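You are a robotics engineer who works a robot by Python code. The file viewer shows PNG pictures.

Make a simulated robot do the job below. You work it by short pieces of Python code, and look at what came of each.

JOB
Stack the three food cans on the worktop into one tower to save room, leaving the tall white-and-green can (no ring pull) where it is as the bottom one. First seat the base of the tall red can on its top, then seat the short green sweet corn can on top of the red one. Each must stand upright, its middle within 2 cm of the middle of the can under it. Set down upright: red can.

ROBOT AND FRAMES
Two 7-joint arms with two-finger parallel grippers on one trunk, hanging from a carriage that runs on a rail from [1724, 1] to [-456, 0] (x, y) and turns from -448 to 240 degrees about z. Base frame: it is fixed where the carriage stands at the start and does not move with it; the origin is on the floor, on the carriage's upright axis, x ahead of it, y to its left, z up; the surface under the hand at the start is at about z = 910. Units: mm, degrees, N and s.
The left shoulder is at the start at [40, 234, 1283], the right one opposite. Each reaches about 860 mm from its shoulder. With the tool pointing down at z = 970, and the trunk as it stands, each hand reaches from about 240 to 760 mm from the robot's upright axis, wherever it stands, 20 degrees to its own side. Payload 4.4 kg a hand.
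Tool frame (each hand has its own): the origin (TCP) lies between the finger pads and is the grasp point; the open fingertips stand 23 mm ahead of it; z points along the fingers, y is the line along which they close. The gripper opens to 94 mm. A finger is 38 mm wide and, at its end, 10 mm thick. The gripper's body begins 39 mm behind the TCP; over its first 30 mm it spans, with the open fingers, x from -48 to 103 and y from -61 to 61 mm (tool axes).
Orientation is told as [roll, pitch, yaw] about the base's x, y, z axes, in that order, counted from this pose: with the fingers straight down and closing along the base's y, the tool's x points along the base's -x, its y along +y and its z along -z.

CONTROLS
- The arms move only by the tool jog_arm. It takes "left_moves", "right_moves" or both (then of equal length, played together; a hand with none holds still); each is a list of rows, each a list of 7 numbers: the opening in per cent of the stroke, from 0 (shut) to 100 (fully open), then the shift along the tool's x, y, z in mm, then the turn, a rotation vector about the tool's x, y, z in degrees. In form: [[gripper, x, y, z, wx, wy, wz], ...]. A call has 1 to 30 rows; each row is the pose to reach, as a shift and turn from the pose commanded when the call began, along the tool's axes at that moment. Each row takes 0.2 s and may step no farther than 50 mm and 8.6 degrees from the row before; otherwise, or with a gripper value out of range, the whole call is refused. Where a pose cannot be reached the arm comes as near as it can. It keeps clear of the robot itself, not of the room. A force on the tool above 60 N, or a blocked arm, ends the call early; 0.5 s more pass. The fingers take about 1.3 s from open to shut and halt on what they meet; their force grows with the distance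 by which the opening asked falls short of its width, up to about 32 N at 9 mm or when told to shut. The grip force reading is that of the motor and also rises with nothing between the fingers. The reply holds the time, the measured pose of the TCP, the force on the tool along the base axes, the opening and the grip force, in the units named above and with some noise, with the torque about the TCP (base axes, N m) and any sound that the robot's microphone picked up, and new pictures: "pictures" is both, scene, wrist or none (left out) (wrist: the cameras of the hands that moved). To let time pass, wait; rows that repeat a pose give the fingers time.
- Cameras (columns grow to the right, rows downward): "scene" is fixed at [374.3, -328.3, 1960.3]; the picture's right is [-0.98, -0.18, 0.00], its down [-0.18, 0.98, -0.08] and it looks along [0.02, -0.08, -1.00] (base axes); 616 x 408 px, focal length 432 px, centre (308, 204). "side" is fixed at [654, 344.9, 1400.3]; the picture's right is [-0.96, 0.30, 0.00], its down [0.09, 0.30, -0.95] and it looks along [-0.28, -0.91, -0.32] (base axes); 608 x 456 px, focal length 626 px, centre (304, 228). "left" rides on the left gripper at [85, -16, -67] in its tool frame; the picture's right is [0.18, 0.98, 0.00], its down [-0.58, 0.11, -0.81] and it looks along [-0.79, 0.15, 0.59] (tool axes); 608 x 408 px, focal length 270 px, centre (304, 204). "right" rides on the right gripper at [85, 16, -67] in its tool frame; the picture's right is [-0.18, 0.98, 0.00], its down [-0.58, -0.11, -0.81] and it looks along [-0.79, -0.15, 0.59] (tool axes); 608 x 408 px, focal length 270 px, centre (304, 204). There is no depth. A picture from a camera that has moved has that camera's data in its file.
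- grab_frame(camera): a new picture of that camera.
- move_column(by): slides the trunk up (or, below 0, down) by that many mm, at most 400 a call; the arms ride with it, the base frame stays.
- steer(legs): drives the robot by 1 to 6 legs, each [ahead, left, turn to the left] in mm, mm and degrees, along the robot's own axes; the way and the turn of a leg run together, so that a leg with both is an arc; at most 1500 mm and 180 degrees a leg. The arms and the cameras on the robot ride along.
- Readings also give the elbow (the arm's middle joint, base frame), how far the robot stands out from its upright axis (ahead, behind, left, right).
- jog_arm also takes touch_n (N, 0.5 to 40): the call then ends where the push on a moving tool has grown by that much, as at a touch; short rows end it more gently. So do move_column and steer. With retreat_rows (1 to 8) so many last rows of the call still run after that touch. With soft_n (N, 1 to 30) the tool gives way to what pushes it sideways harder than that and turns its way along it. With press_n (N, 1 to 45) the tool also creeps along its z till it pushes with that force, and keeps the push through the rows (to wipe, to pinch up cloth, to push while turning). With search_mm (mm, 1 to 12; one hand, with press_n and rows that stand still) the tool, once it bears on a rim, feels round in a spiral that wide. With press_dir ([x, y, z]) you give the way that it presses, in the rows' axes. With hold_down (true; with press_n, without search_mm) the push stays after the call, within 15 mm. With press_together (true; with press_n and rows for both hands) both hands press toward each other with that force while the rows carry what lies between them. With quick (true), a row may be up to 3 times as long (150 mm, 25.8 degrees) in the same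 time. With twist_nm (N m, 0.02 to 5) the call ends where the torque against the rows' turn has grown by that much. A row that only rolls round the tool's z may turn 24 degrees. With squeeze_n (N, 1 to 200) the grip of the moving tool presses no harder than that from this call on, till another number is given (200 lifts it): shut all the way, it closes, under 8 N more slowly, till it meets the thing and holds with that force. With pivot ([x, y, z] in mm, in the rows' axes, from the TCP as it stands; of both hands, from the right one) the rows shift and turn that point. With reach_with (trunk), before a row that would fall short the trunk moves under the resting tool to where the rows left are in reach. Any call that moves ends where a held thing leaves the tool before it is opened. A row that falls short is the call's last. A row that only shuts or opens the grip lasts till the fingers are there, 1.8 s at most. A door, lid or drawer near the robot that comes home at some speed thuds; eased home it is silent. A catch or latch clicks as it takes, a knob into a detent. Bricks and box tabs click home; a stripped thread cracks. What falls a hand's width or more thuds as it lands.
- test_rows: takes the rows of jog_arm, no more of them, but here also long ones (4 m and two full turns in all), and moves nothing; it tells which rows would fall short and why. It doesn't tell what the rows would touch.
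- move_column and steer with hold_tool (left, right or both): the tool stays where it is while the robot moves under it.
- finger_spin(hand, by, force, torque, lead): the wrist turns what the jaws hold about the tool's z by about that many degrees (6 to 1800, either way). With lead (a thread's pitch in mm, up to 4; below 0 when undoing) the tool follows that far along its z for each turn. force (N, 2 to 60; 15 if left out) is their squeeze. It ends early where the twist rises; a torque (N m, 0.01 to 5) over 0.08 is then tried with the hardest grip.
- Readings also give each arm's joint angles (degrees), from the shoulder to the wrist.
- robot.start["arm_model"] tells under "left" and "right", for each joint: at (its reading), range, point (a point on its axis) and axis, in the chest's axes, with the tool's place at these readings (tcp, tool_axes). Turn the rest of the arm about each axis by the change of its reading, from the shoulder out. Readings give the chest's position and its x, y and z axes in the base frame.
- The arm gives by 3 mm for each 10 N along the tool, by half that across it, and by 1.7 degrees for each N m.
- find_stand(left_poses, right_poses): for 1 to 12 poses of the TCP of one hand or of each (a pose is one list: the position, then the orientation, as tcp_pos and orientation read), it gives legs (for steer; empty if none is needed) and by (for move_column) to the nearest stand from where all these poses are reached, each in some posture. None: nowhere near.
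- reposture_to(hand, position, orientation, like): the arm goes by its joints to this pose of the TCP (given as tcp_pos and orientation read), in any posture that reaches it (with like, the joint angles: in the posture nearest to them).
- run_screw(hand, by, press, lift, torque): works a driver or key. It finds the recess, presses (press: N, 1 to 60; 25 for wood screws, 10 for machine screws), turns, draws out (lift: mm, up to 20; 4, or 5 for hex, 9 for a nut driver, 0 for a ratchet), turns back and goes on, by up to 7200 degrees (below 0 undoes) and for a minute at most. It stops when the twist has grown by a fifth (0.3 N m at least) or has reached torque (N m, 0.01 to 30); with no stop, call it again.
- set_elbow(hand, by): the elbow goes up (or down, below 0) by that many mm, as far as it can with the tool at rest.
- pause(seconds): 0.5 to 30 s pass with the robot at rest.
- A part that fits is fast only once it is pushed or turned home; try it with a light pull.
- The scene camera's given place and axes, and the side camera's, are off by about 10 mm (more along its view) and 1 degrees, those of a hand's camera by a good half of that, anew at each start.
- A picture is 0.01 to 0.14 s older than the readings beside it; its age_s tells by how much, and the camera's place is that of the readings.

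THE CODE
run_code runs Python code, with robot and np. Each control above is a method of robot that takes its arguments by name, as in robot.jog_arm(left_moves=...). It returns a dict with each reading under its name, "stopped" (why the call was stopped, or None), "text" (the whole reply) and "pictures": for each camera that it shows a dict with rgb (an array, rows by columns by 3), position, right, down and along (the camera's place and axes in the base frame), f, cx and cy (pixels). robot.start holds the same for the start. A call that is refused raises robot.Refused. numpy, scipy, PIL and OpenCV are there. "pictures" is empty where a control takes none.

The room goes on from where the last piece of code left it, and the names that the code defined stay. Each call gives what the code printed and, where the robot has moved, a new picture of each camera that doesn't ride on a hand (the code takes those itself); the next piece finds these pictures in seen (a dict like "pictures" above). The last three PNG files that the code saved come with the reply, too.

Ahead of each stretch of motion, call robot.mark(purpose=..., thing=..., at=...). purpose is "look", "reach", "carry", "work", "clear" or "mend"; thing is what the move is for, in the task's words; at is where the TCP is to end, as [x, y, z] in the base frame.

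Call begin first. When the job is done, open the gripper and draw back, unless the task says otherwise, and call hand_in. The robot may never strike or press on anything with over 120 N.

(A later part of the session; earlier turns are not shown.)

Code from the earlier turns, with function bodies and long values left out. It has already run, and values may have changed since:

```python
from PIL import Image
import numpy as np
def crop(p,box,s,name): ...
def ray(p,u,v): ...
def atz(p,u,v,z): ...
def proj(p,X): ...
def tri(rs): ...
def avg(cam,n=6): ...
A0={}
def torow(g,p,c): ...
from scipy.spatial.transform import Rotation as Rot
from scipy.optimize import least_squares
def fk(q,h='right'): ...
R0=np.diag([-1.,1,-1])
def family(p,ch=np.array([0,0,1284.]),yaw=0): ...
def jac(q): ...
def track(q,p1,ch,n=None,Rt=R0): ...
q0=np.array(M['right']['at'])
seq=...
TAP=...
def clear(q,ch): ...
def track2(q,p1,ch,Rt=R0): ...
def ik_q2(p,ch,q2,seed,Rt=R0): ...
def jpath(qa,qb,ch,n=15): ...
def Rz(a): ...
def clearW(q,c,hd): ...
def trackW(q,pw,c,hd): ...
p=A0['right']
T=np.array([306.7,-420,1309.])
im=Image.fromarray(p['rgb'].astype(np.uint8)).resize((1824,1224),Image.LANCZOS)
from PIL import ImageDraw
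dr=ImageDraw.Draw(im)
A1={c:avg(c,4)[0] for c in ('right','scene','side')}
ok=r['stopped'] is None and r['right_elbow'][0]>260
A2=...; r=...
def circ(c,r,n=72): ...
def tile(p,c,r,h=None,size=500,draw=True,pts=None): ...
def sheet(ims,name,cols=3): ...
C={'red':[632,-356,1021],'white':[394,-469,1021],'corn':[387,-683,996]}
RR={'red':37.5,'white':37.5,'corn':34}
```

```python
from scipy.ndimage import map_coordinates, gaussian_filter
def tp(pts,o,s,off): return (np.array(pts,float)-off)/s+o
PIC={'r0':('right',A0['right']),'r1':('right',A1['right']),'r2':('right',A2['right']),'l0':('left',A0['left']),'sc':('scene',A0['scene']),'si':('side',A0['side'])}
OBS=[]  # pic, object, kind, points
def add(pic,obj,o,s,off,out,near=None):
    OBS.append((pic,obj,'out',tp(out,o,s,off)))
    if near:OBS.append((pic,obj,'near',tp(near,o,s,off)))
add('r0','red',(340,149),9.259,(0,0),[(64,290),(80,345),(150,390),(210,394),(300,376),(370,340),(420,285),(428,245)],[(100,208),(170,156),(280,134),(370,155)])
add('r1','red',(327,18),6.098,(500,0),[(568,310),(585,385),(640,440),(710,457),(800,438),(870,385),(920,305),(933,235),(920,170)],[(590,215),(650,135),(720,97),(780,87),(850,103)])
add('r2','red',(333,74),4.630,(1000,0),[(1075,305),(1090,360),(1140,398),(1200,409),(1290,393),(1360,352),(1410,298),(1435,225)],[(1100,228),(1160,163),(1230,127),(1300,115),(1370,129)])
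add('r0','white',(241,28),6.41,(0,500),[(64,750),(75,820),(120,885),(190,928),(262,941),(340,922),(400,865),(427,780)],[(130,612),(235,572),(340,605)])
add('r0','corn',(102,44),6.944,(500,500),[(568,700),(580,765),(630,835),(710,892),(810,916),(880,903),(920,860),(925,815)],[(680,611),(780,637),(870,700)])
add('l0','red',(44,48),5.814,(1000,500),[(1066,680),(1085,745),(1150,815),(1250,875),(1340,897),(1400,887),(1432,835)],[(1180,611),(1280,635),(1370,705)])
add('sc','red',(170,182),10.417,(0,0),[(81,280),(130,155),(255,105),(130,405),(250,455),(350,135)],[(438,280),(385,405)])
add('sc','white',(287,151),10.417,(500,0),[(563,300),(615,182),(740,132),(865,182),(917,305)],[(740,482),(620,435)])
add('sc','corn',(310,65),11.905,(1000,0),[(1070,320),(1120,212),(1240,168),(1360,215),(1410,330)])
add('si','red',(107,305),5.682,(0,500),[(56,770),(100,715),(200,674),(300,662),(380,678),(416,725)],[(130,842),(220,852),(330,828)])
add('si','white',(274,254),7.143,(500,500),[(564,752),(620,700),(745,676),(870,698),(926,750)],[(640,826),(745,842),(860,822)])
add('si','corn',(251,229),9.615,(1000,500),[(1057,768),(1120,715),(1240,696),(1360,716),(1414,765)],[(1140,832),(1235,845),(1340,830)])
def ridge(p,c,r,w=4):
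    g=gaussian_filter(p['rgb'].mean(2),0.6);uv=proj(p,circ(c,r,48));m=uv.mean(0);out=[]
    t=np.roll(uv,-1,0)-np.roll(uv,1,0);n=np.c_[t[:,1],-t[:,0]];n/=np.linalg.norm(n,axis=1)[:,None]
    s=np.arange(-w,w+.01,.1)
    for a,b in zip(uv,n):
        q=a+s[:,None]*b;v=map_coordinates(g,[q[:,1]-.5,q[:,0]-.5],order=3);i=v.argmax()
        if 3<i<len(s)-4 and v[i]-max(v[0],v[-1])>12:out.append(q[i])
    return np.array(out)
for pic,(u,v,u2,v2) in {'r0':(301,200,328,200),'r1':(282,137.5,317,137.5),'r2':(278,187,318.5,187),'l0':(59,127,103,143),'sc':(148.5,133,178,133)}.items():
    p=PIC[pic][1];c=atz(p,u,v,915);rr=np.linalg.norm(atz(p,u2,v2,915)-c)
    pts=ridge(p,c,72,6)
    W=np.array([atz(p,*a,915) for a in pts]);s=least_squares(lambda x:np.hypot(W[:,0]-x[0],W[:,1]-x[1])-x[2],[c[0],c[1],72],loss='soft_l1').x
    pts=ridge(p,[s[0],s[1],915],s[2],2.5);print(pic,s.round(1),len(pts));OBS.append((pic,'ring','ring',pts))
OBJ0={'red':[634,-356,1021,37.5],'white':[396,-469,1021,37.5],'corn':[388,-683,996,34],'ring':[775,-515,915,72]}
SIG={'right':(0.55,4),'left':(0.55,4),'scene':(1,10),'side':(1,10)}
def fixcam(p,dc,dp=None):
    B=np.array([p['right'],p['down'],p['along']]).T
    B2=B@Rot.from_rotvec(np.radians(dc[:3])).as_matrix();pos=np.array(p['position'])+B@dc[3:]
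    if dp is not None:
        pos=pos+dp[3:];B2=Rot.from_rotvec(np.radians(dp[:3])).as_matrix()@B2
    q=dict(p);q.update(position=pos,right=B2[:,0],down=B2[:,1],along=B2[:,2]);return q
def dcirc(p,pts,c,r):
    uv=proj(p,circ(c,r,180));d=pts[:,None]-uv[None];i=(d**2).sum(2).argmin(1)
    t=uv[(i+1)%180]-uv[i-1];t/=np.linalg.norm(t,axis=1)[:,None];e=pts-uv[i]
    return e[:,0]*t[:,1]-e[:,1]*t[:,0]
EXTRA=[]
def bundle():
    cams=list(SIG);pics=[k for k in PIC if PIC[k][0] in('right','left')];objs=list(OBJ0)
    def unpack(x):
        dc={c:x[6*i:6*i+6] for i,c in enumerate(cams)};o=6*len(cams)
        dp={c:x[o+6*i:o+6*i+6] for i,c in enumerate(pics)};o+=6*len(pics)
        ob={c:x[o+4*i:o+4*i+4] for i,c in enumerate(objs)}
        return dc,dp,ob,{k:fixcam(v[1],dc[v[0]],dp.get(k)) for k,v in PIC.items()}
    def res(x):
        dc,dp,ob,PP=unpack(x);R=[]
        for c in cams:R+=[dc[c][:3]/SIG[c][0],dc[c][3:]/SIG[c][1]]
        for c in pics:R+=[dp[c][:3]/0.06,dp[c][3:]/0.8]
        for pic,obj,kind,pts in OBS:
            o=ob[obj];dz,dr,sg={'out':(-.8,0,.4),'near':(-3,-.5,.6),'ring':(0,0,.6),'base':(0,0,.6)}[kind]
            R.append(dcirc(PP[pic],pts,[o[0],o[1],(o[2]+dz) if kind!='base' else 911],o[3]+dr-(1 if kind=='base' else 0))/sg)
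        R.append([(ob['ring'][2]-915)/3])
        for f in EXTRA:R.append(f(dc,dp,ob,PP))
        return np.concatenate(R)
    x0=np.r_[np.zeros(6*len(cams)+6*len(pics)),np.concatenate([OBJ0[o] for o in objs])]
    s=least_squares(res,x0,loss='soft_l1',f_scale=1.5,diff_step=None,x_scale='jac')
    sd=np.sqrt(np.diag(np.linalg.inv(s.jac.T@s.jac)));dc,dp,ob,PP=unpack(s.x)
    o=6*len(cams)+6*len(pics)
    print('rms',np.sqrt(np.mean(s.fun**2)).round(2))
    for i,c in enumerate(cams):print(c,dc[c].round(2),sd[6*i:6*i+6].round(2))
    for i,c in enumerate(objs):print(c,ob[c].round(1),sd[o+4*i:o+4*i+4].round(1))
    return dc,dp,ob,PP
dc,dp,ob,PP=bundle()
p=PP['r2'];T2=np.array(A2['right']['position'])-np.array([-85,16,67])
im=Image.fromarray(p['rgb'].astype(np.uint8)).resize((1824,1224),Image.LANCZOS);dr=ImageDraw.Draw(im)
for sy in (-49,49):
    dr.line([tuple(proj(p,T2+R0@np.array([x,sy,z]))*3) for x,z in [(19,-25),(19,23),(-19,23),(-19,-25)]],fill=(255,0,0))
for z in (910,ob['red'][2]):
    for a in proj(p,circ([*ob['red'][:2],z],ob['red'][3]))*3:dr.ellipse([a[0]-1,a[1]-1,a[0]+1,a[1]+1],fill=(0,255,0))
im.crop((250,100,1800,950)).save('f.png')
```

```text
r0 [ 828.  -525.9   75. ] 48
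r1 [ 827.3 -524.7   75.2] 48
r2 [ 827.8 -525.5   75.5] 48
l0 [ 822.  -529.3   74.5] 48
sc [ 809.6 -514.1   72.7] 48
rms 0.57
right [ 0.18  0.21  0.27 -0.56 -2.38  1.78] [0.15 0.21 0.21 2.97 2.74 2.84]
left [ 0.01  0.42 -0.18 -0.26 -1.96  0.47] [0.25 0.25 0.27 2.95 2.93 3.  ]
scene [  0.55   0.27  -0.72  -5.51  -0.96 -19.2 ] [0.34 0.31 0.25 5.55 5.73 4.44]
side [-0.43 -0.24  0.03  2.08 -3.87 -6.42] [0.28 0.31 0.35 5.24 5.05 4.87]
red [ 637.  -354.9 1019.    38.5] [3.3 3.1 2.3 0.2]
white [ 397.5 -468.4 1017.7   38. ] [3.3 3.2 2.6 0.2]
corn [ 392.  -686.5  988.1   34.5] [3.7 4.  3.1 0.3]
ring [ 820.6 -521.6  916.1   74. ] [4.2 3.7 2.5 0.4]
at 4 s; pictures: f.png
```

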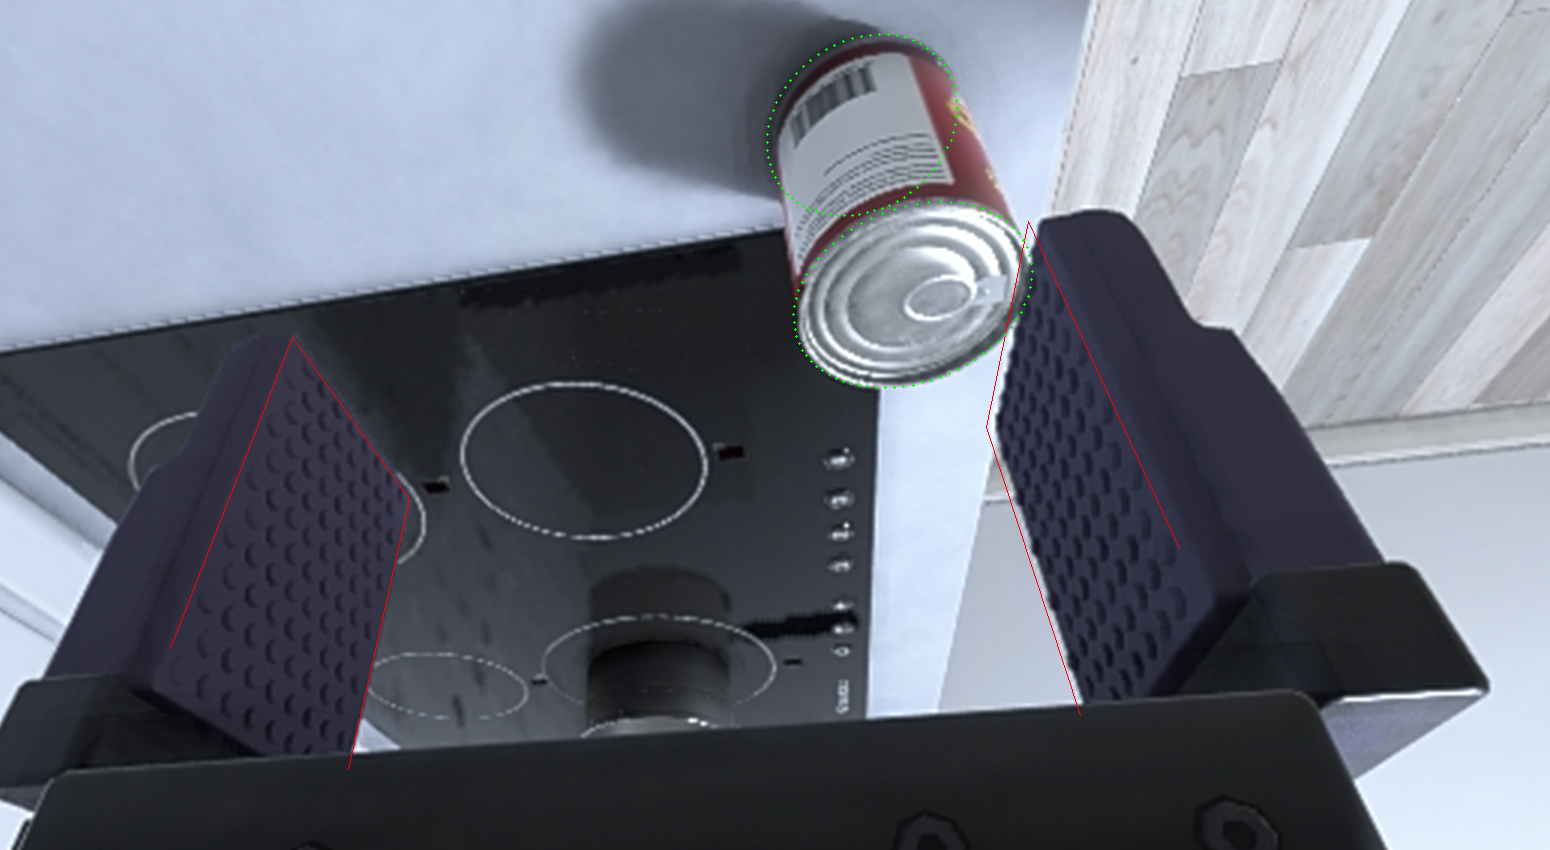

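```python
def Rof(o): return Rot.from_euler('xyz',o,degrees=True).as_matrix()@R0
def smooth(pts,rad=40):
    pts=[np.array(p,float) for p in pts];out=[pts[0]]
    for i in range(1,len(pts)-1):
        a,b,c=pts[i-1],pts[i],pts[i+1];rr=rad[i-1] if hasattr(rad,'__len__') else rad
        la,lc=np.linalg.norm(a-b),np.linalg.norm(c-b)
        s=b+(a-b)/la*min(rr,la*(.98 if i==1 else .5));e=b+(c-b)/lc*min(rr,lc*(.98 if i==len(pts)-2 else .5))
        out+=[(1-t)**2*s+2*t*(1-t)*b+t*t*e for t in np.linspace(0,1,15)]
    return np.array(out+[pts[-1]])
def timed(path,vmax=42,acc=14,dec=10):
    L=np.r_[0,np.cumsum(np.linalg.norm(np.diff(path,axis=0),axis=1))]
    n=1
    while True:
        v=np.minimum(vmax,np.minimum(acc*(np.arange(n)+1),dec*(n-np.arange(n)-.4)))
        if v.sum()>=L[-1]:break
        n+=1
    s=np.cumsum(v)/v.sum()*L[-1]
    return np.stack([np.interp(s,L,path[:,k]) for k in range(3)],1)
def rows(pts,p0,Rc,g,rv=None):
    n=len(pts);gs=g if hasattr(g,'__len__') else [g]*n
    return [[float(gs[i]),*map(float,Rc.T@(pts[i]-p0)),*(map(float,rv[i]) if rv is not None else (0,0,0))] for i in range(n)]
def show(r,h='right'):
    print('t',r['clock'],'stopped',r['stopped'])
    for k in ('tcp_pos','orientation','force','wrist_torque','width','gripper_force','joint angles','elbow'):print('  ',k,r[h+'_'+k])
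    print('  ',r['robot x, y, heading'],r['chest position'])
p0=np.array([532,-420.7,1170.7]);Rc=Rof([0,0,-0.05])
G=np.array([636.5,-355.5,995])
pts=timed(smooth([p0,[G[0],G[1],1095],G],45));print(pts.round())
rw=rows(pts,p0,Rc,100);print(robot.test_rows(right_moves=rw)['text'])
r=robot.jog_arm(right_moves=rw,pictures='wrist');show(r);r3=r
A3={c:avg(c,4)[0] for c in ('right',)}
p=fixcam(A3['right'],dc['right'])
im=Image.fromarray(p['rgb'].astype(np.uint8)).resize((1216,816),Image.LANCZOS);dr=ImageDraw.Draw(im)
for a in proj(p,circ(ob['red'][:3],ob['red'][3]))*2:dr.ellipse([a[0]-1,a[1]-1,a[0]+1,a[1]+1],fill=(0,255,0))
im.save('f.png');print(A3['right']['position'])
```

```text
[[ 542. -415. 1164.]
 [ 561. -403. 1150.]
 [ 589. -385. 1129.]
 [ 617. -368. 1107.]
 [ 634. -357. 1074.]
 [ 636. -356. 1040.]
 [ 636. -356. 1016.]
 [ 636. -356. 1001.]
 [ 636. -356.  995.]]
every row is in reach
t 6.6 stopped None
   tcp_pos [634.2, -356.1, 993.3]
   orientation [0.0, 0.0, 0.0]
   force [0.1, 0.7, -0.2]
   wrist_torque [-0.02, -0.01, 0.01]
   width 94.1
   gripper_force 0.0
   joint angles [-35.1, 121.6, 23.0, 123.8, 103.8, -63.2, 46.2]
   elbow [406.2, -546.5, 1294.6]
   [225.8, -0.7, -0.2] [226.3, 0.6, 1143.4]
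[ 548.5 -341.4 1059.8]
at 7 s; pictures: scene, side, f.png
```

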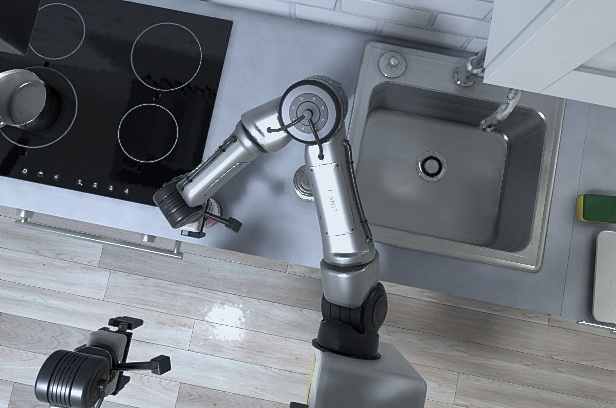

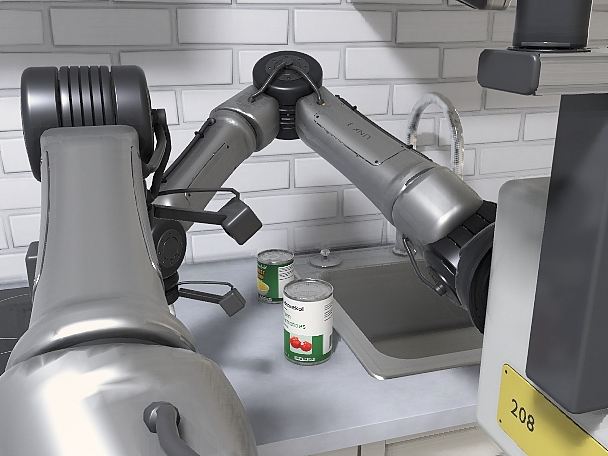

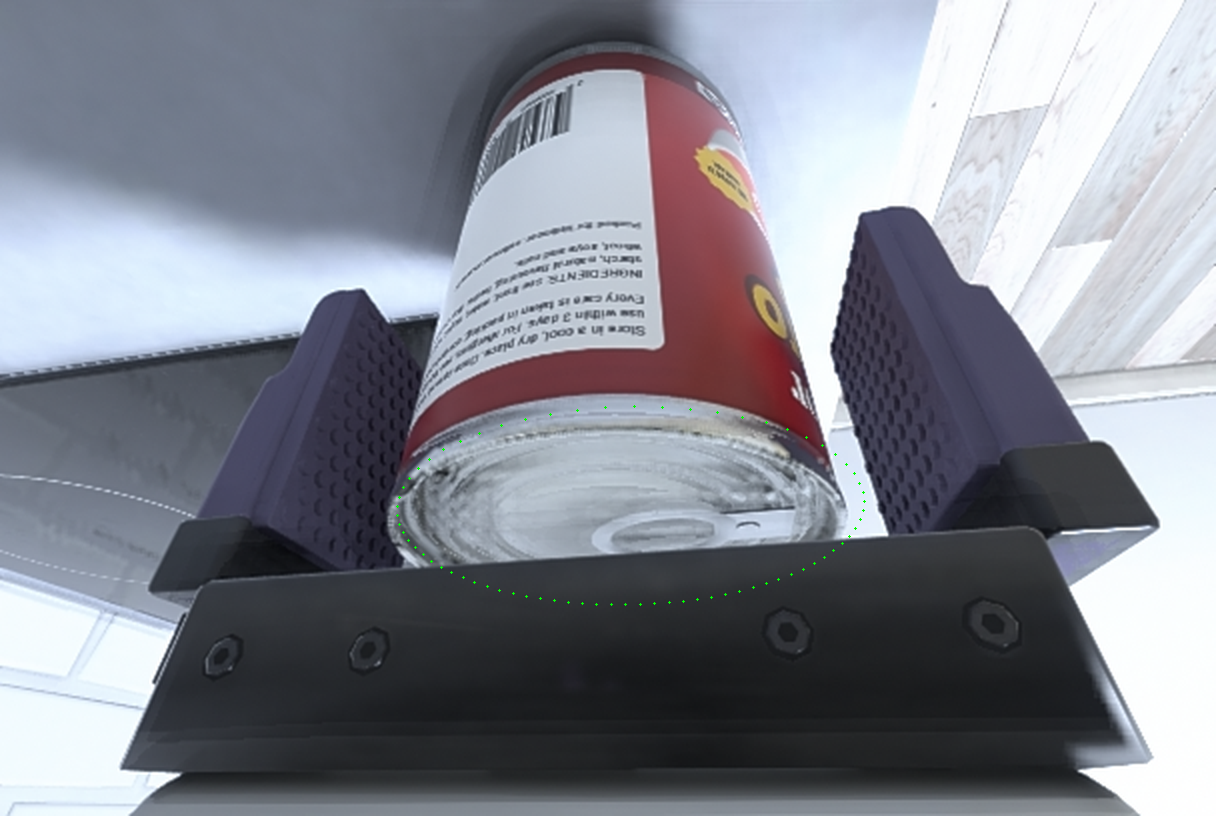

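```python
r=robot.jog_arm(right_moves=[[100,-3,0,0,0,0,0],[60,-3,0,0,0,0,0]]);show(r);r4=r
A4={'right':avg('right',4)[0]};crop(A4['right'],(0,0,608,408),2,'a4.png');print(A4['right']['position'])
if 68<r['right_width']<80 and r['right_gripper_force']>15:
    robot.mark(purpose='carry',thing='tall red can',at=[397.5,-468.4,1102])
    p0=np.array([637,-356.5,993.]);Rc=Rof([0,0,-0.05])
    pts=timed(smooth([p0,[637,-356.5,1050],[226+348,-346,1140]],35),vmax=38,acc=9,dec=10);print(pts.round())
    r=robot.jog_arm(right_moves=rows(pts,p0,Rc,60));show(r);r5=r
    A5={c:avg(c,4)[0] for c in ('right','scene','side')};crop(A5['right'],(0,0,608,408),2,'a5.png');print(A5['right']['position'])
```

```text
t 7.9 stopped None
   tcp_pos [637.9, -357.4, 993.7]
   orientation [0.0, 0.0, 0.0]
   force [-0.3, 0.3, 0.5]
   wrist_torque [0.01, -0.01, -0.03]
   width 74.6
   gripper_force 32.3
   joint angles [-35.6, 122.0, 23.4, 123.1, 104.2, -63.0, 45.8]
   elbow [411.7, -545.0, 1295.6]
   [225.8, -0.7, -0.2] [226.4, 0.6, 1143.4]
[ 554.1 -342.  1058.9]
[[ 637. -356. 1002.]
 [ 637. -356. 1019.]
 [ 633. -356. 1044.]
 [ 619. -354. 1075.]
 [ 600. -350. 1103.]
 [ 586. -348. 1123.]
 [ 577. -347. 1135.]
 [ 574. -346. 1140.]]
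t 10.0 stopped None
   tcp_pos [576.6, -344.4, 1141.0]
   orientation [0.0, 0.0, 0.0]
   force [-0.3, -0.2, -4.2]
   wrist_torque [0.04, 0.01, 0.03]
   width 74.6
   gripper_force 32.1
   joint angles [-11.1, 118.0, 27.1, 127.9, 120.3, -83.8, 45.6]
   elbow [332.7, -560.8, 1323.2]
   [225.8, -0.7, -0.2] [226.1, 0.8, 1142.6]
[ 492.3 -329.5 1207.7]
at 10 s; pictures: scene, side, a4.png, a5.png
```

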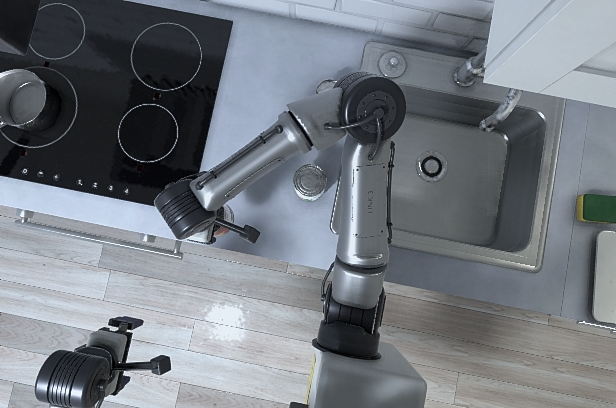

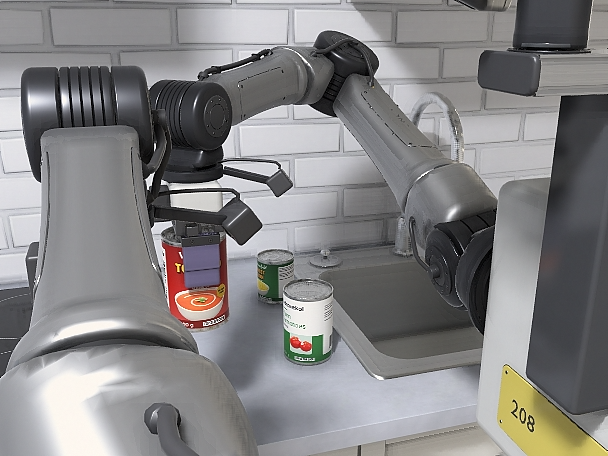

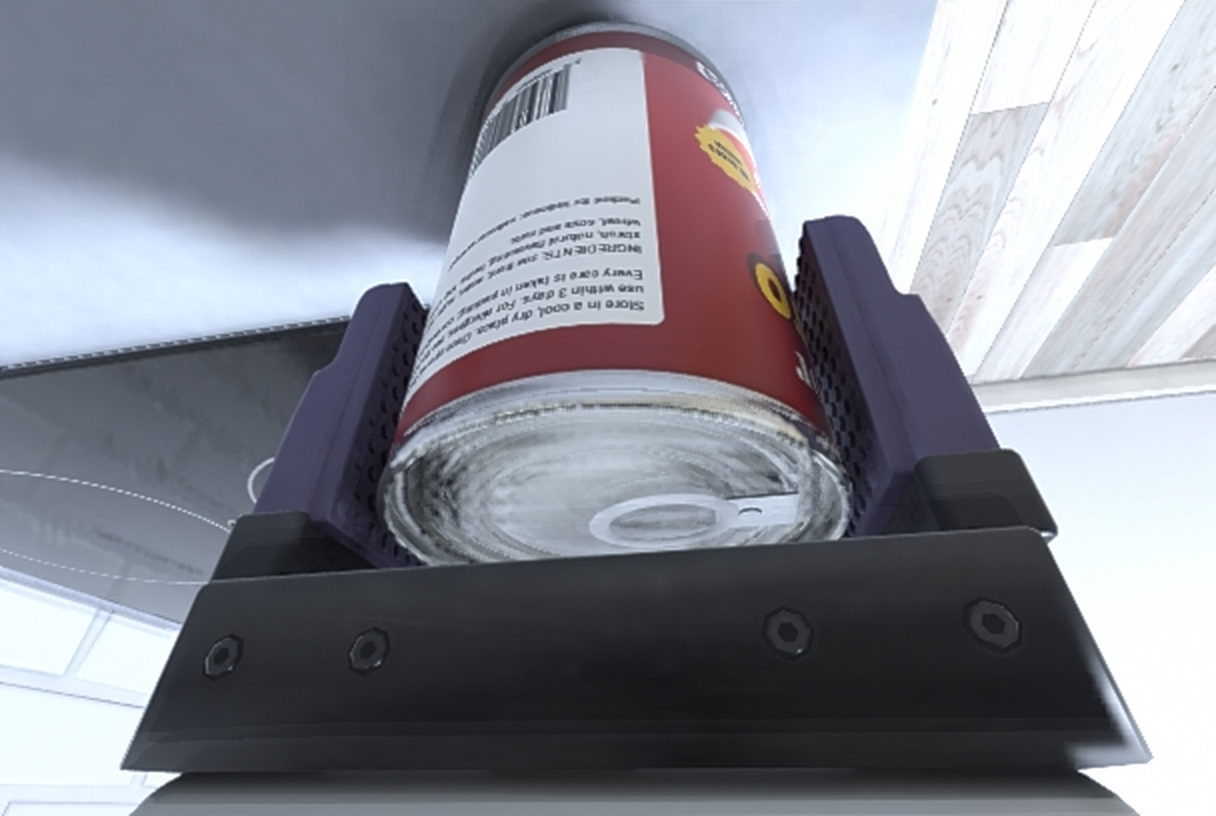

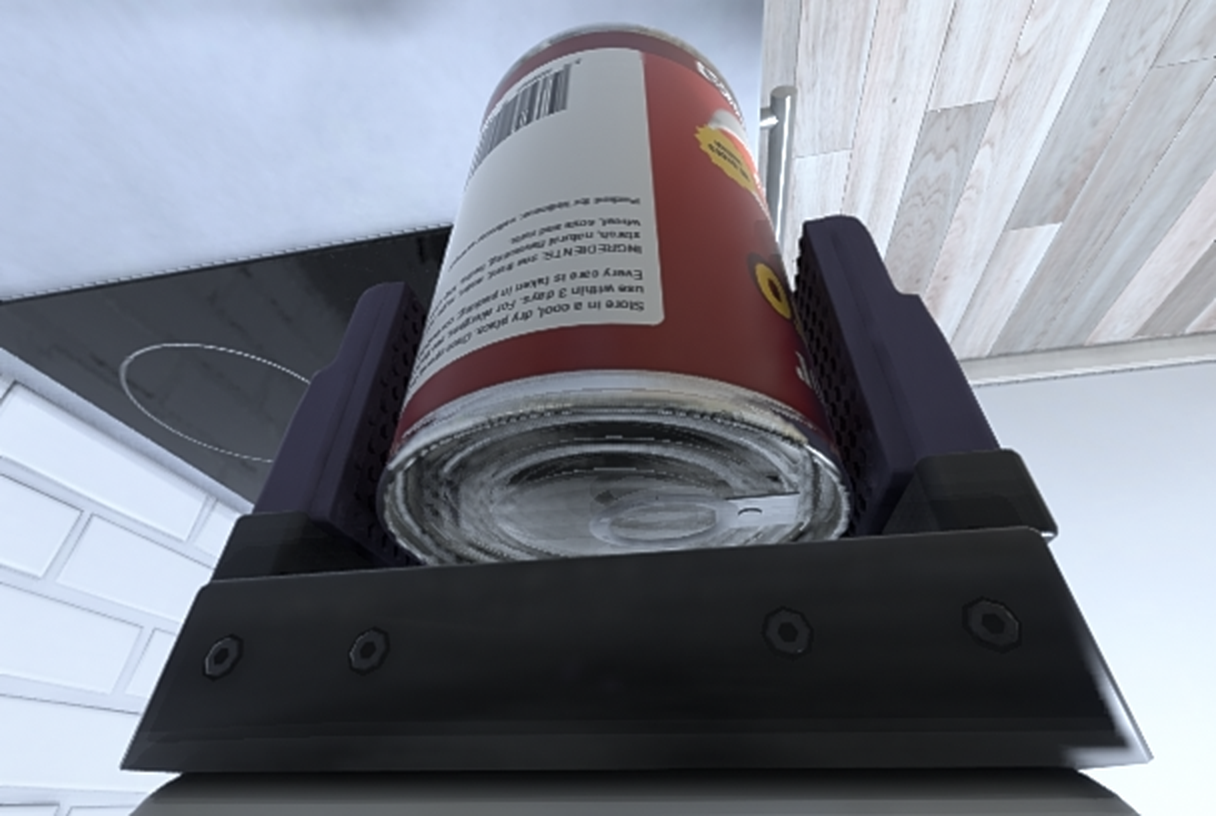

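```python
print('tap top',atz(A5['side'],435,93,1250).round())
o,d=ray(A5['side'],435,93);print(o+d*(75-o[0])/d[0], o+d*(-700-o[1])/d[1])
q=np.array(r5['right_joint angles']);c=np.array([226.3,0.6,1143.])
for dd,hd in ((314,-62),(256,-62),(270,-55)):
    print(dd,hd,'arc',np.min([clearW(q,c+[dd*s,0,0],hd*s) for s in np.linspace(0,1,25)],0).round(),(Rz(hd)@fk(q)[0]+c+[dd,0,0]).round())
    qq=q.copy()
    for p in [(397,-468,1102),(397,-468,1170),(392,-620,1170),(392,-686,1060),(392,-686,965),(392,-686,1150),(395,-600,1210),(397,-468,1210),(397,-468,1185),(397,-468,1270)]:
        qq,E,er,Cc=trackW(qq,p,c+[dd,0,0],hd);print('  ',p,qq.round(),E.round(),round(er,1),Cc.round())
print(robot.find_stand(left_poses=[[400,-700,1100,0,0,-90]]))
```

```text
tap top [ -24. -887. 1250.]
[  75.         -707.16811436 1271.9187698 ] [  78.94493299 -700.         1272.7934768 ]
314 -62 arc [87. 81.] [ 401. -470. 1141.]
   (397, -468, 1102) [-13. 116.  24. 131. 115. -80.  48.] [  91. -361. 1305.] 0.0 [181. 155.]
   (397, -468, 1170) [ -8. 119.  28. 126. 124. -87.  44.] [  94. -344. 1330.] 0.0 [190. 138.]
   (392, -620, 1170) [-26. 126.  31.  97. 122. -85.  23.] [ 154. -395. 1341.] 0.0 [170.  87.]
   (392, -686, 1060) [-43. 128.  30.  88. 119. -73.  17.] [ 188. -443. 1301.] 0.0 [135.  93.]
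   (392, -686, 965) [-53. 128.  29.  89. 115. -62.  19.] [ 196. -464. 1266.] 0.0 [121. 136.]
   (392, -686, 1150) [-37. 130.  32.  83. 123. -84.  14.] [ 192. -428. 1331.] 0.0 [125.  91.]
   (395, -600, 1210) [-22. 127.  32.  97. 124. -90.  25.] [ 152. -382. 1355.] 0.0 [163.  72.]
   (397, -468, 1210) [ -6. 121.  31. 122. 128. -91.  42.] [  99. -336. 1345.] 0.0 [195.  78.]
   (397, -468, 1185) [ -8. 119.  29. 124. 125. -89.  44.] [  96. -341. 1335.] 0.0 [214. 132.]
   (397, -468, 1270) [ -5. 125.  34. 114. 133. -97.  39.] [ 111. -323. 1369.] 0.0 [223. 109.]
256 -62 arc [69. 80.] [ 343. -470. 1141.]
   (397, -468, 1102) [-23. 127.  31. 129. 119. -72.  51.] [  94. -384. 1352.] 0.0 [177. 130.]
   (397, -468, 1170) [-17. 128.  35. 124. 127. -80.  48.] [  90. -363. 1370.] 0.0 [192. 114.]
   (392, -620, 1170) [-32. 133.  35.  95. 125. -83.  27.] [ 140. -413. 1357.] 0.0 [163.  71.]
   (392, -686, 1060) [-48. 134.  34.  86. 121. -72.  21.] [ 172. -460. 1308.] 0.0 [124.  78.]
   (392, -686, 965) [-57. 134.  32.  87. 117. -61.  23.] [ 182. -480. 1271.] 0.0 [102. 122.]
   (392, -686, 1150) [-41. 136.  36.  81. 125. -82.  18.] [ 175. -443. 1339.] 0.0 [106.  81.]
   (395, -600, 1210) [-28. 134.  36.  95. 128. -87.  28.] [ 137. -398. 1372.] 0.0 [154.  57.]
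   (397, -468, 1210) [-15. 130.  37. 119. 131. -85.  45.] [  91. -353. 1381.] 0.0 [190.  62.]
   (397, -468, 1185) [-16. 129.  35. 122. 129. -82.  47.] [  90. -359. 1374.] 0.0 [217. 111.]
   (397, -468, 1270) [-12. 132.  40. 112. 136. -92.  42.] [  99. -339. 1399.] 0.0 [226.  97.]
270 -55 arc [84. 80.] [ 415. -484. 1141.]
   (397, -468, 1102) [ -9. 112.  22. 134. 114. -83.  49.] [  77. -406. 1289.] 0.0 [140. 139.]
   (397, -468, 1170) [ -4. 116.  27. 129. 124. -90.  46.] [  80. -390. 1317.] 0.0 [148. 125.]
   (392, -620, 1170) [-21. 121.  28. 101. 119. -88.  24.] [ 128. -427. 1327.] 0.0 [141.  87.]
   (392, -686, 1060) [-37. 122.  27.  93. 115. -75.  17.] [ 159. -467. 1293.] 0.0 [106.  95.]
   (392, -686, 965) [-48. 121.  26.  94. 111. -64.  19.] [ 170. -487. 1261.] 0.0 [ 87. 132.]
   (392, -686, 1150) [-31. 125.  29.  87. 120. -85.  14.] [ 163. -453. 1323.] 0.0 [90. 91.]
   (395, -600, 1210) [-17. 123.  29. 101. 123. -92.  25.] [ 127. -415. 1342.] 0.0 [136.  66.]
   (397, -468, 1210) [ -2. 119.  29. 124. 128. -93.  44.] [  84. -380. 1334.] 0.0 [162.  71.]
   (397, -468, 1185) [ -4. 117.  28. 127. 125. -91.  45.] [  81. -386. 1323.] 0.0 [171. 118.]
   (397, -468, 1270) [ -1. 123.  33. 117. 134. -99.  40.] [  95. -366. 1361.] 0.0 [180.  92.]
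{'stopped': None, 'text': 'legs: [[0.0, 0.0, -90.0]]\nby: 100.0', 'legs': [[0.0, 0.0, -90.0]], 'by': 100.0, 'pictures': {}}
at 10 s; pictures: scene, side
```

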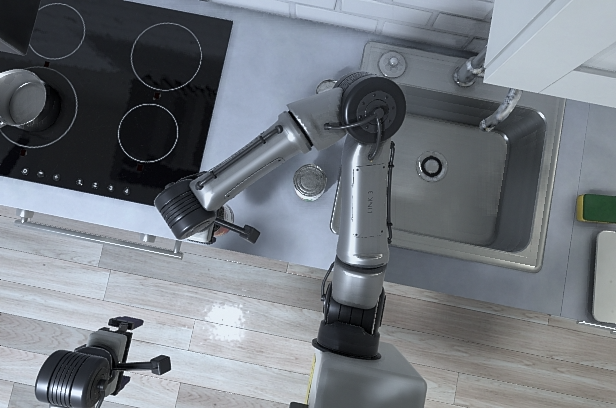

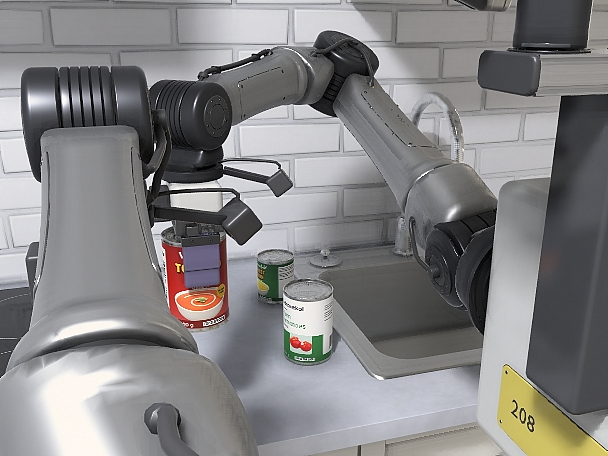

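```python
r=robot.steer(legs=[[313,0,-62]]);print(r['text']);r6=r
A6={c:avg(c,4)[0] for c in ('right','left','scene','side')}
crop(A6['right'],(0,0,608,408),2,'a6.png');crop(A6['left'],(0,0,608,408),2,'a6l.png');print(A6['right']['position'],A6['right']['right'])
```

```text
clock: 13.3
left_tcp_pos: [628.5, -424.2, 1176.2]
left_orientation: [0.0, -0.1, -61.8]
left_force: [0.8, -0.9, 1.3]
left_wrist_torque: [0.0, -0.01, 0.04]
left_width: 94.0
left_gripper_force: 0.0
left_joint angles: [101.0, 4.1, -71.1, 89.3, -78.6, 109.5, -91.0]
left_elbow: [879.9, -250.1, 1225.1]
right_tcp_pos: [344.8, -470.8, 1142.1]
right_orientation: [0.0, 0.0, -61.8]
right_force: [0.3, 0.0, -4.1]
right_wrist_torque: [0.01, -0.01, 0.0]
right_width: 74.6
right_gripper_force: 32.0
right_joint angles: [-11.0, 118.0, 27.0, 127.9, 120.2, -83.9, 45.5]
right_elbow: [41.1, -353.0, 1321.1]
trunk travel left (down, up): [-360.0, 410.0]
robot x, y, heading: [479.4, -0.3, -61.7]
stands out: [499.0, 94.0, 304.0, 642.0]
chest position: [482.9, -0.8, 1142.1]
chest axes: [[0.4721, -0.8815, -0.0001], [0.8815, 0.4721, 0.0004], [-0.0003, -0.0003, 1.0]]
cut short: leg 1
[ 318.2 -388.6 1207.6] [ 0.9535  0.3015 -0.0013]
at 13 s; pictures: scene, side, a6.png, a6l.png
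```

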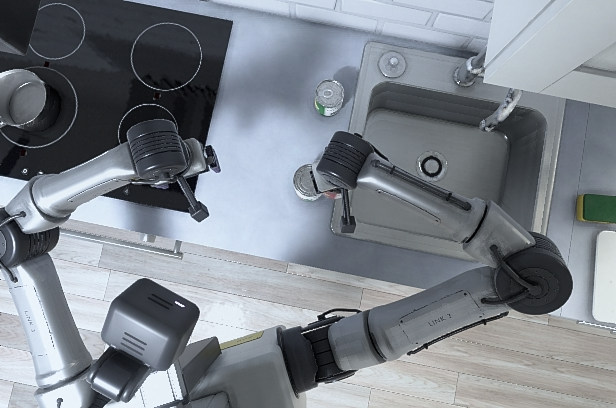

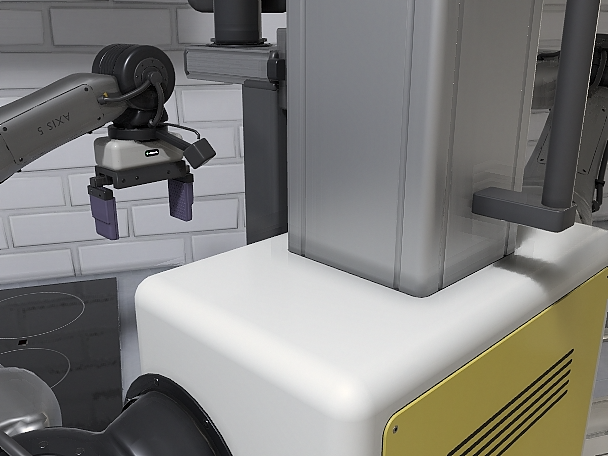

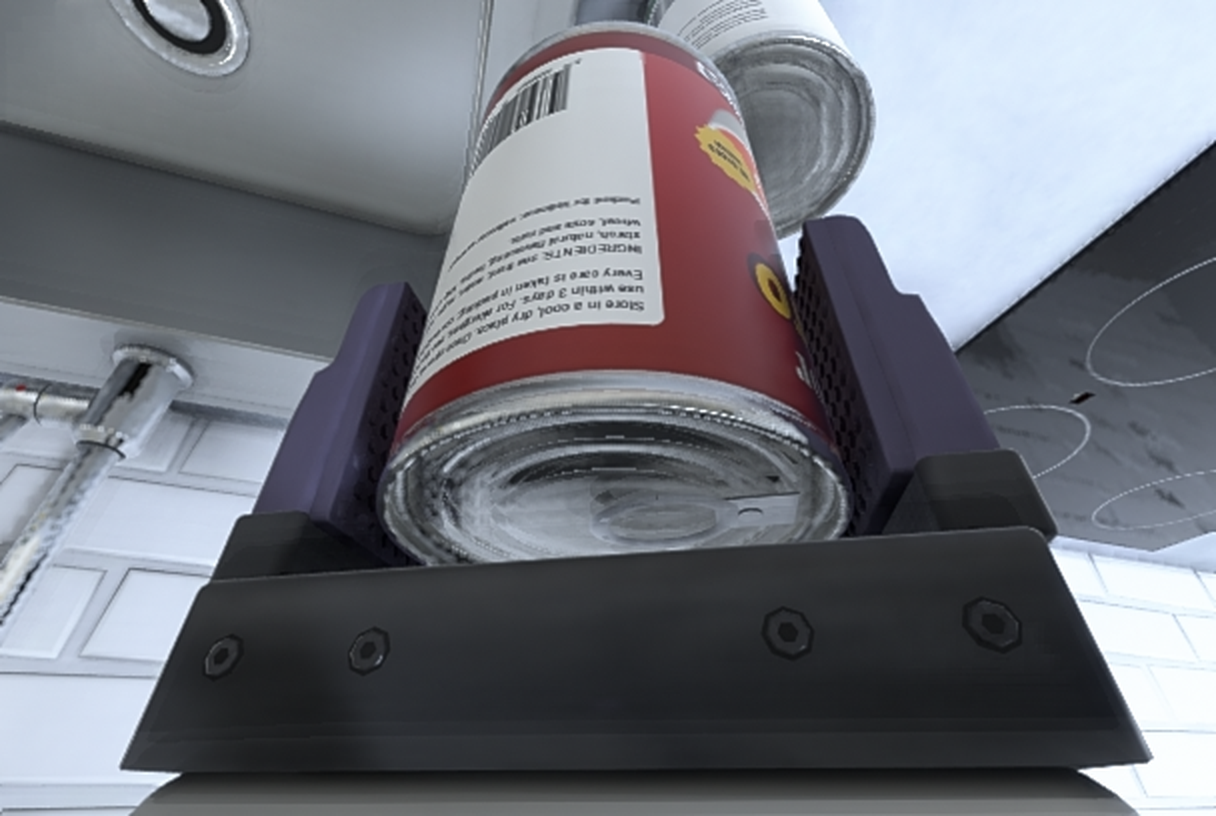

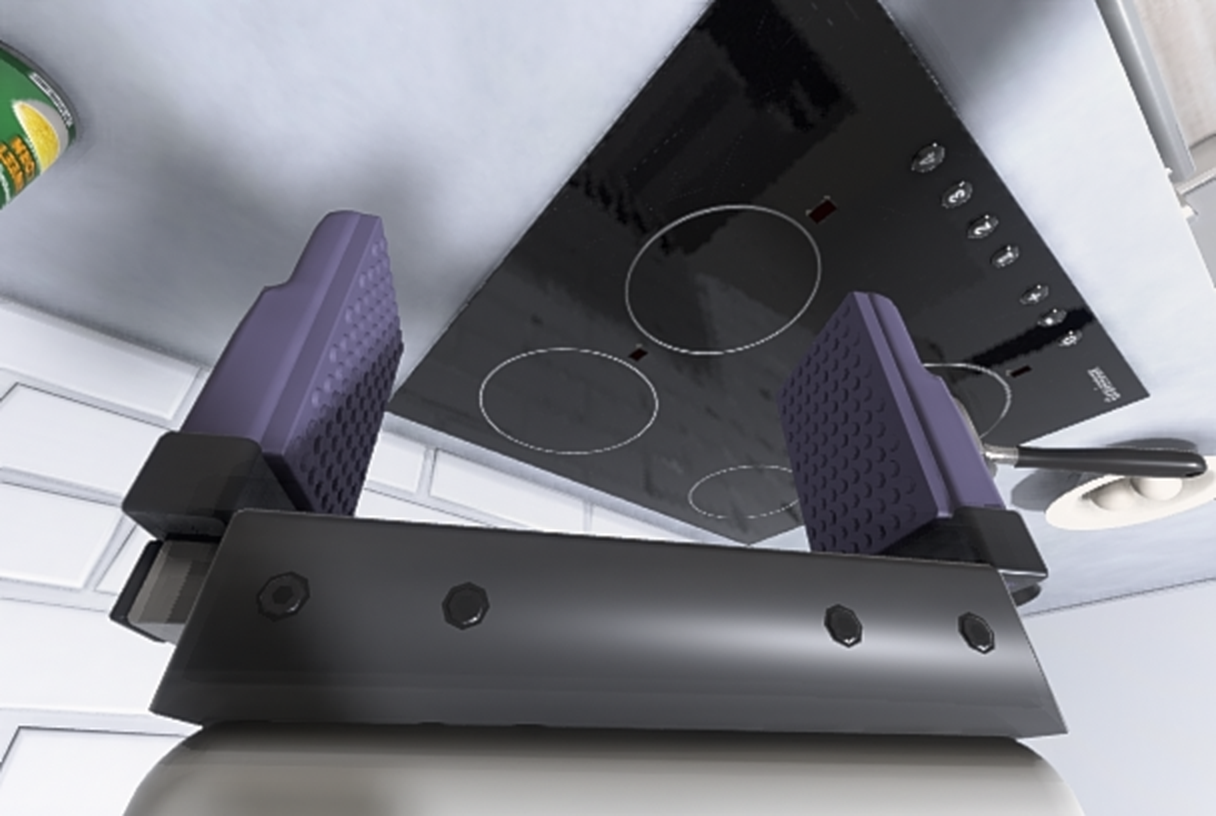

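```python
def view(p,box,s,name,circles=(),pts=None):
    im=Image.fromarray(np.clip(p['rgb'],0,255).astype(np.uint8)).crop(box);im=im.resize((im.width*s,im.height*s),Image.BICUBIC);d=ImageDraw.Draw(im)
    for c,r,col in circles:
        for a in (proj(p,circ(c,r,90))-box[:2])*s:d.ellipse([a[0]-1.2,a[1]-1.2,a[0]+1.2,a[1]+1.2],fill=col)
    im.save(name)
p=fixcam(A6['right'],dc['right']);T6=np.array([344.5,-470.9,1141.3])
view(p,(230,0,450,130),6,'v1.png',[(ob['white'][:3],38,(0,255,0)),(T6+[0,0,-83],37,(255,255,0))])
view(p,(180,170,440,290),6,'v2.png',[(T6+[0,0,25.5],38,(255,255,0))])
```

```text
at 13 s; pictures: v1.png, v2.png
```

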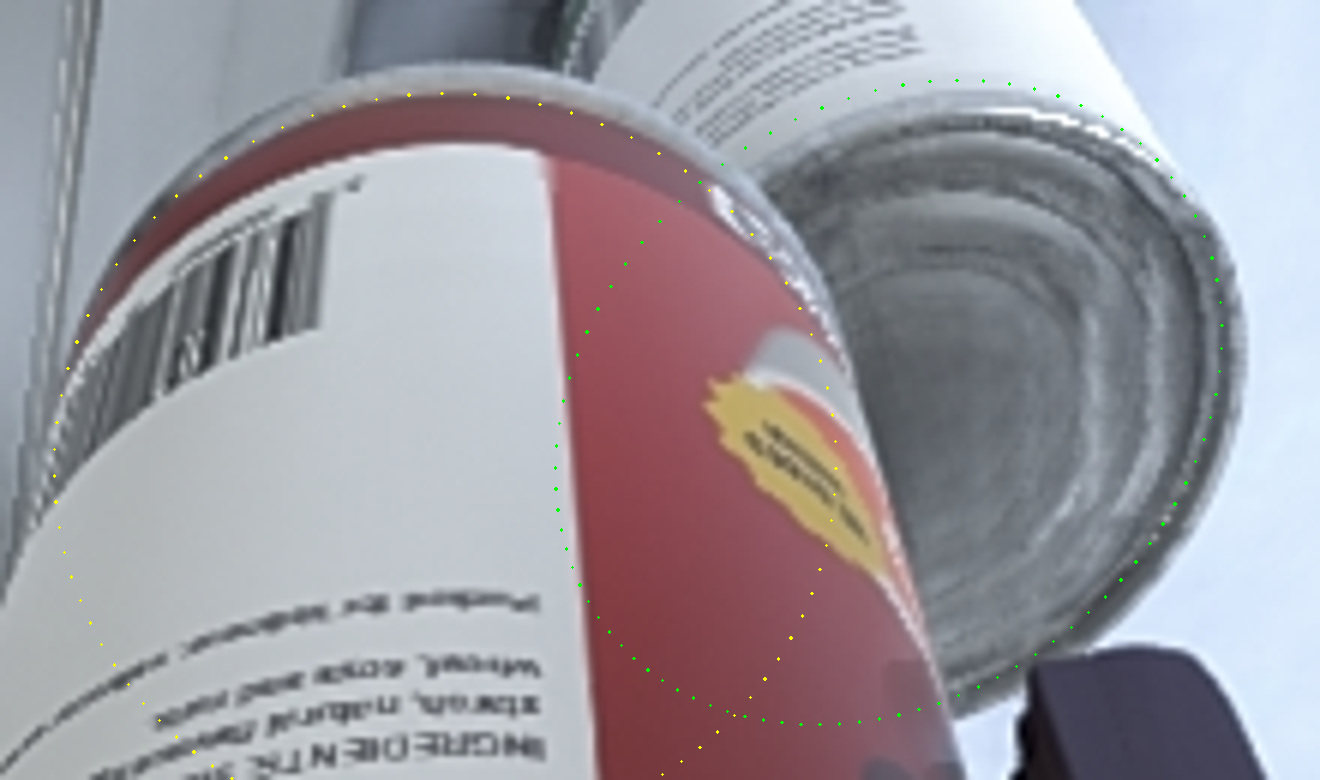

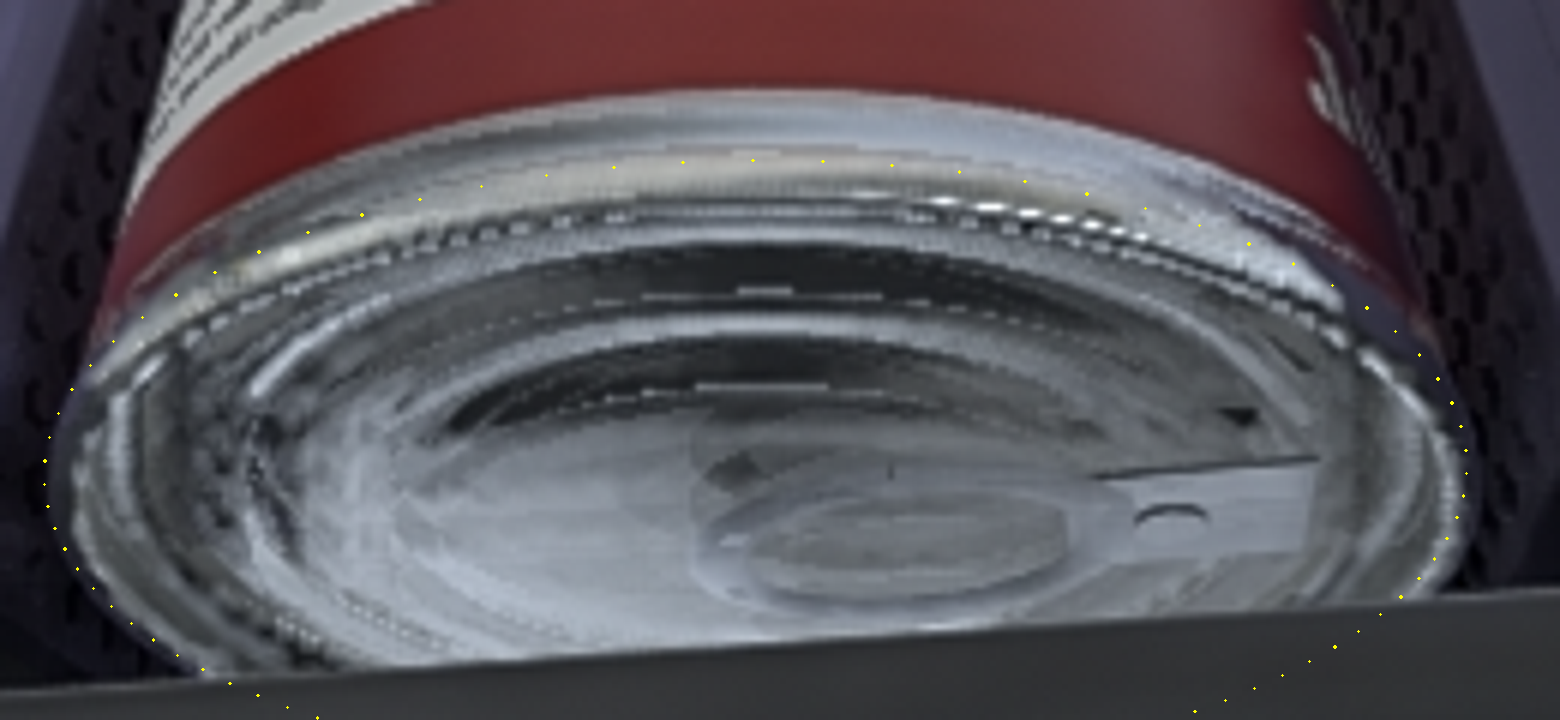

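```python
PIC['r6']=('right',A6['right']);PIC['l6']=('left',A6['left']);PIC['r4']=('right',A4['right'])
add('r6','white',(230,0),6,(0,0),[(1246,340),(1235,440),(1190,545),(1110,635),(1000,700),(1235,270),(1200,200)],[(790,160),(870,112),(970,88),(1060,95),(1140,130)])
OBS.append(('l6','ring','ring',ridge(A6['left'],[825,-525,915],75,7)))
base_pts=tp([(85,310),(130,225),(200,155),(300,98),(400,66),(470,61),(560,76),(650,112),(740,175),(815,265)],(230,0),6,(0,0))
top_pts=tp([(52,480),(1468,490),(1440,580),(195,672)],(180,170),6,(0,0))
lab_pts=tp([(130,285),(330,160),(550,102),(760,88),(960,98),(1160,150),(1330,240)],(180,170),6,(0,0))
OBJ0['misc']=[910,36.5,3.5,36.8]  # worktop z, base radius, label drop, label radius
OBJ0['shift']=[0,0,0,0]
def ex1(dc,dp,ob,PP):
    m=ob['misc'];o=ob['red'];sh=ob['shift'];c=np.array([o[0]+sh[0],o[1]+sh[1]]);p=PP['r4']
    R=[[(m[0]-910)/4,(m[1]-36.5)/1,(m[2]-3.5)/1,(m[3]-36.8)/.6,sh[0]/.3,sh[1]/1,sh[2],sh[3]]]
    R.append(dcirc(p,base_pts,[*c,m[0]+.7],m[1])/.5);R.append(dcirc(p,top_pts,[*c,o[2]-.8],o[3]-.3)/.8);R.append(dcirc(p,lab_pts,[*c,o[2]-m[2]],m[3])/.6)
    T=np.array(A4['right']['position'])+dp['r4'][3:]-np.array([-85,16,67])
    R.append([(c[1]-T[1])/.5]);R.append((T-np.array([638,-357,993.4]))/.8)
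    T=np.array(A6['right']['position'])+dp['r6'][3:]-Rz(-61.8)@np.array([-85,16,67]);R.append((T-np.array(r6['right_tcp_pos']))/.9)
    R.append(dcirc(PP['si'],sb_red,[o[0],o[1],m[0]+.5],m[1])/.6);R.append(dcirc(PP['si'],sb_wh,[*ob['white'][:2],m[0]+.5],m[1])/.6)
    return np.concatenate(R)
sb_red=tp([(130,826),(215,845),(300,826)],(100,230),4,(0,0));sb_wh=tp([(760,529),(830,541),(900,527)],(100,230),4,(0,0))
EXTRA[:]=[ex1]
dc,dp,ob,PP=bundle()
T4=np.array(A4['right']['position'])+dp['r4'][3:]-np.array([-85,16,67]);T6=np.array(A6['right']['position'])+dp['r6'][3:]-Rz(-61.8)@np.array([-85,16,67])
off=np.r_[ob['red'][:2]+ob['shift'][:2],ob['misc'][0]]-T4
print('T4',T4.round(1),'T6',T6.round(1),'base offset',off.round(1))
seat=ob['white'][:3]-Rz(-61.8)@off;print('seat TCP',seat.round(1),'move',(seat-T6).round(1))
view(PP['r6'],(230,0,450,130),6,'v1.png',[(ob['white'][:3]-[0,0,.8],ob['white'][3],(0,255,0)),(T6+Rz(-61.8)@off,ob['misc'][1],(255,255,0))])
```

```text
rms 0.68
right [ 0.05 -0.01 -0.14 -0.74 -1.58  4.05] [0.12 0.16 0.13 0.56 1.79 1.39]
left [-0.21  0.45 -0.3  -2.94 -2.75  0.03] [0.19 0.17 0.16 1.33 2.17 1.64]
scene [  0.96   0.12  -0.82  -4.6    2.1  -18.29] [0.31 0.26 0.2  4.63 5.16 3.56]
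side [-0.39 -0.5  -0.11  3.17 -5.49 -7.77] [0.26 0.27 0.25 4.36 4.78 3.41]
red [ 639.1 -357.9 1019.4   38.3] [1.1 0.9 2.  0.2]
white [ 399.8 -471.4 1019.2   38.1] [0.9 0.8 2.1 0.2]
corn [ 395.2 -690.1  989.6   34.5] [1.5 1.7 2.6 0.3]
ring [ 824.2 -525.1  916.5   74.2] [1.8 1.5 2.1 0.3]
misc [909.7  37.6   4.8  36.8] [2.1 0.4 0.5 0.3]
shift [0.1 0.2 0.  0. ] [0.3 0.8 1.  1. ]
T4 [ 638.1 -357.6  992.4] T6 [ 344.3 -470.9 1140.8] base offset [  1.1  -0.2 -82.7]
seat TCP [ 399.4 -470.3 1101.9] move [ 55.1   0.6 -38.8]
at 13 s; pictures: v1.png
```

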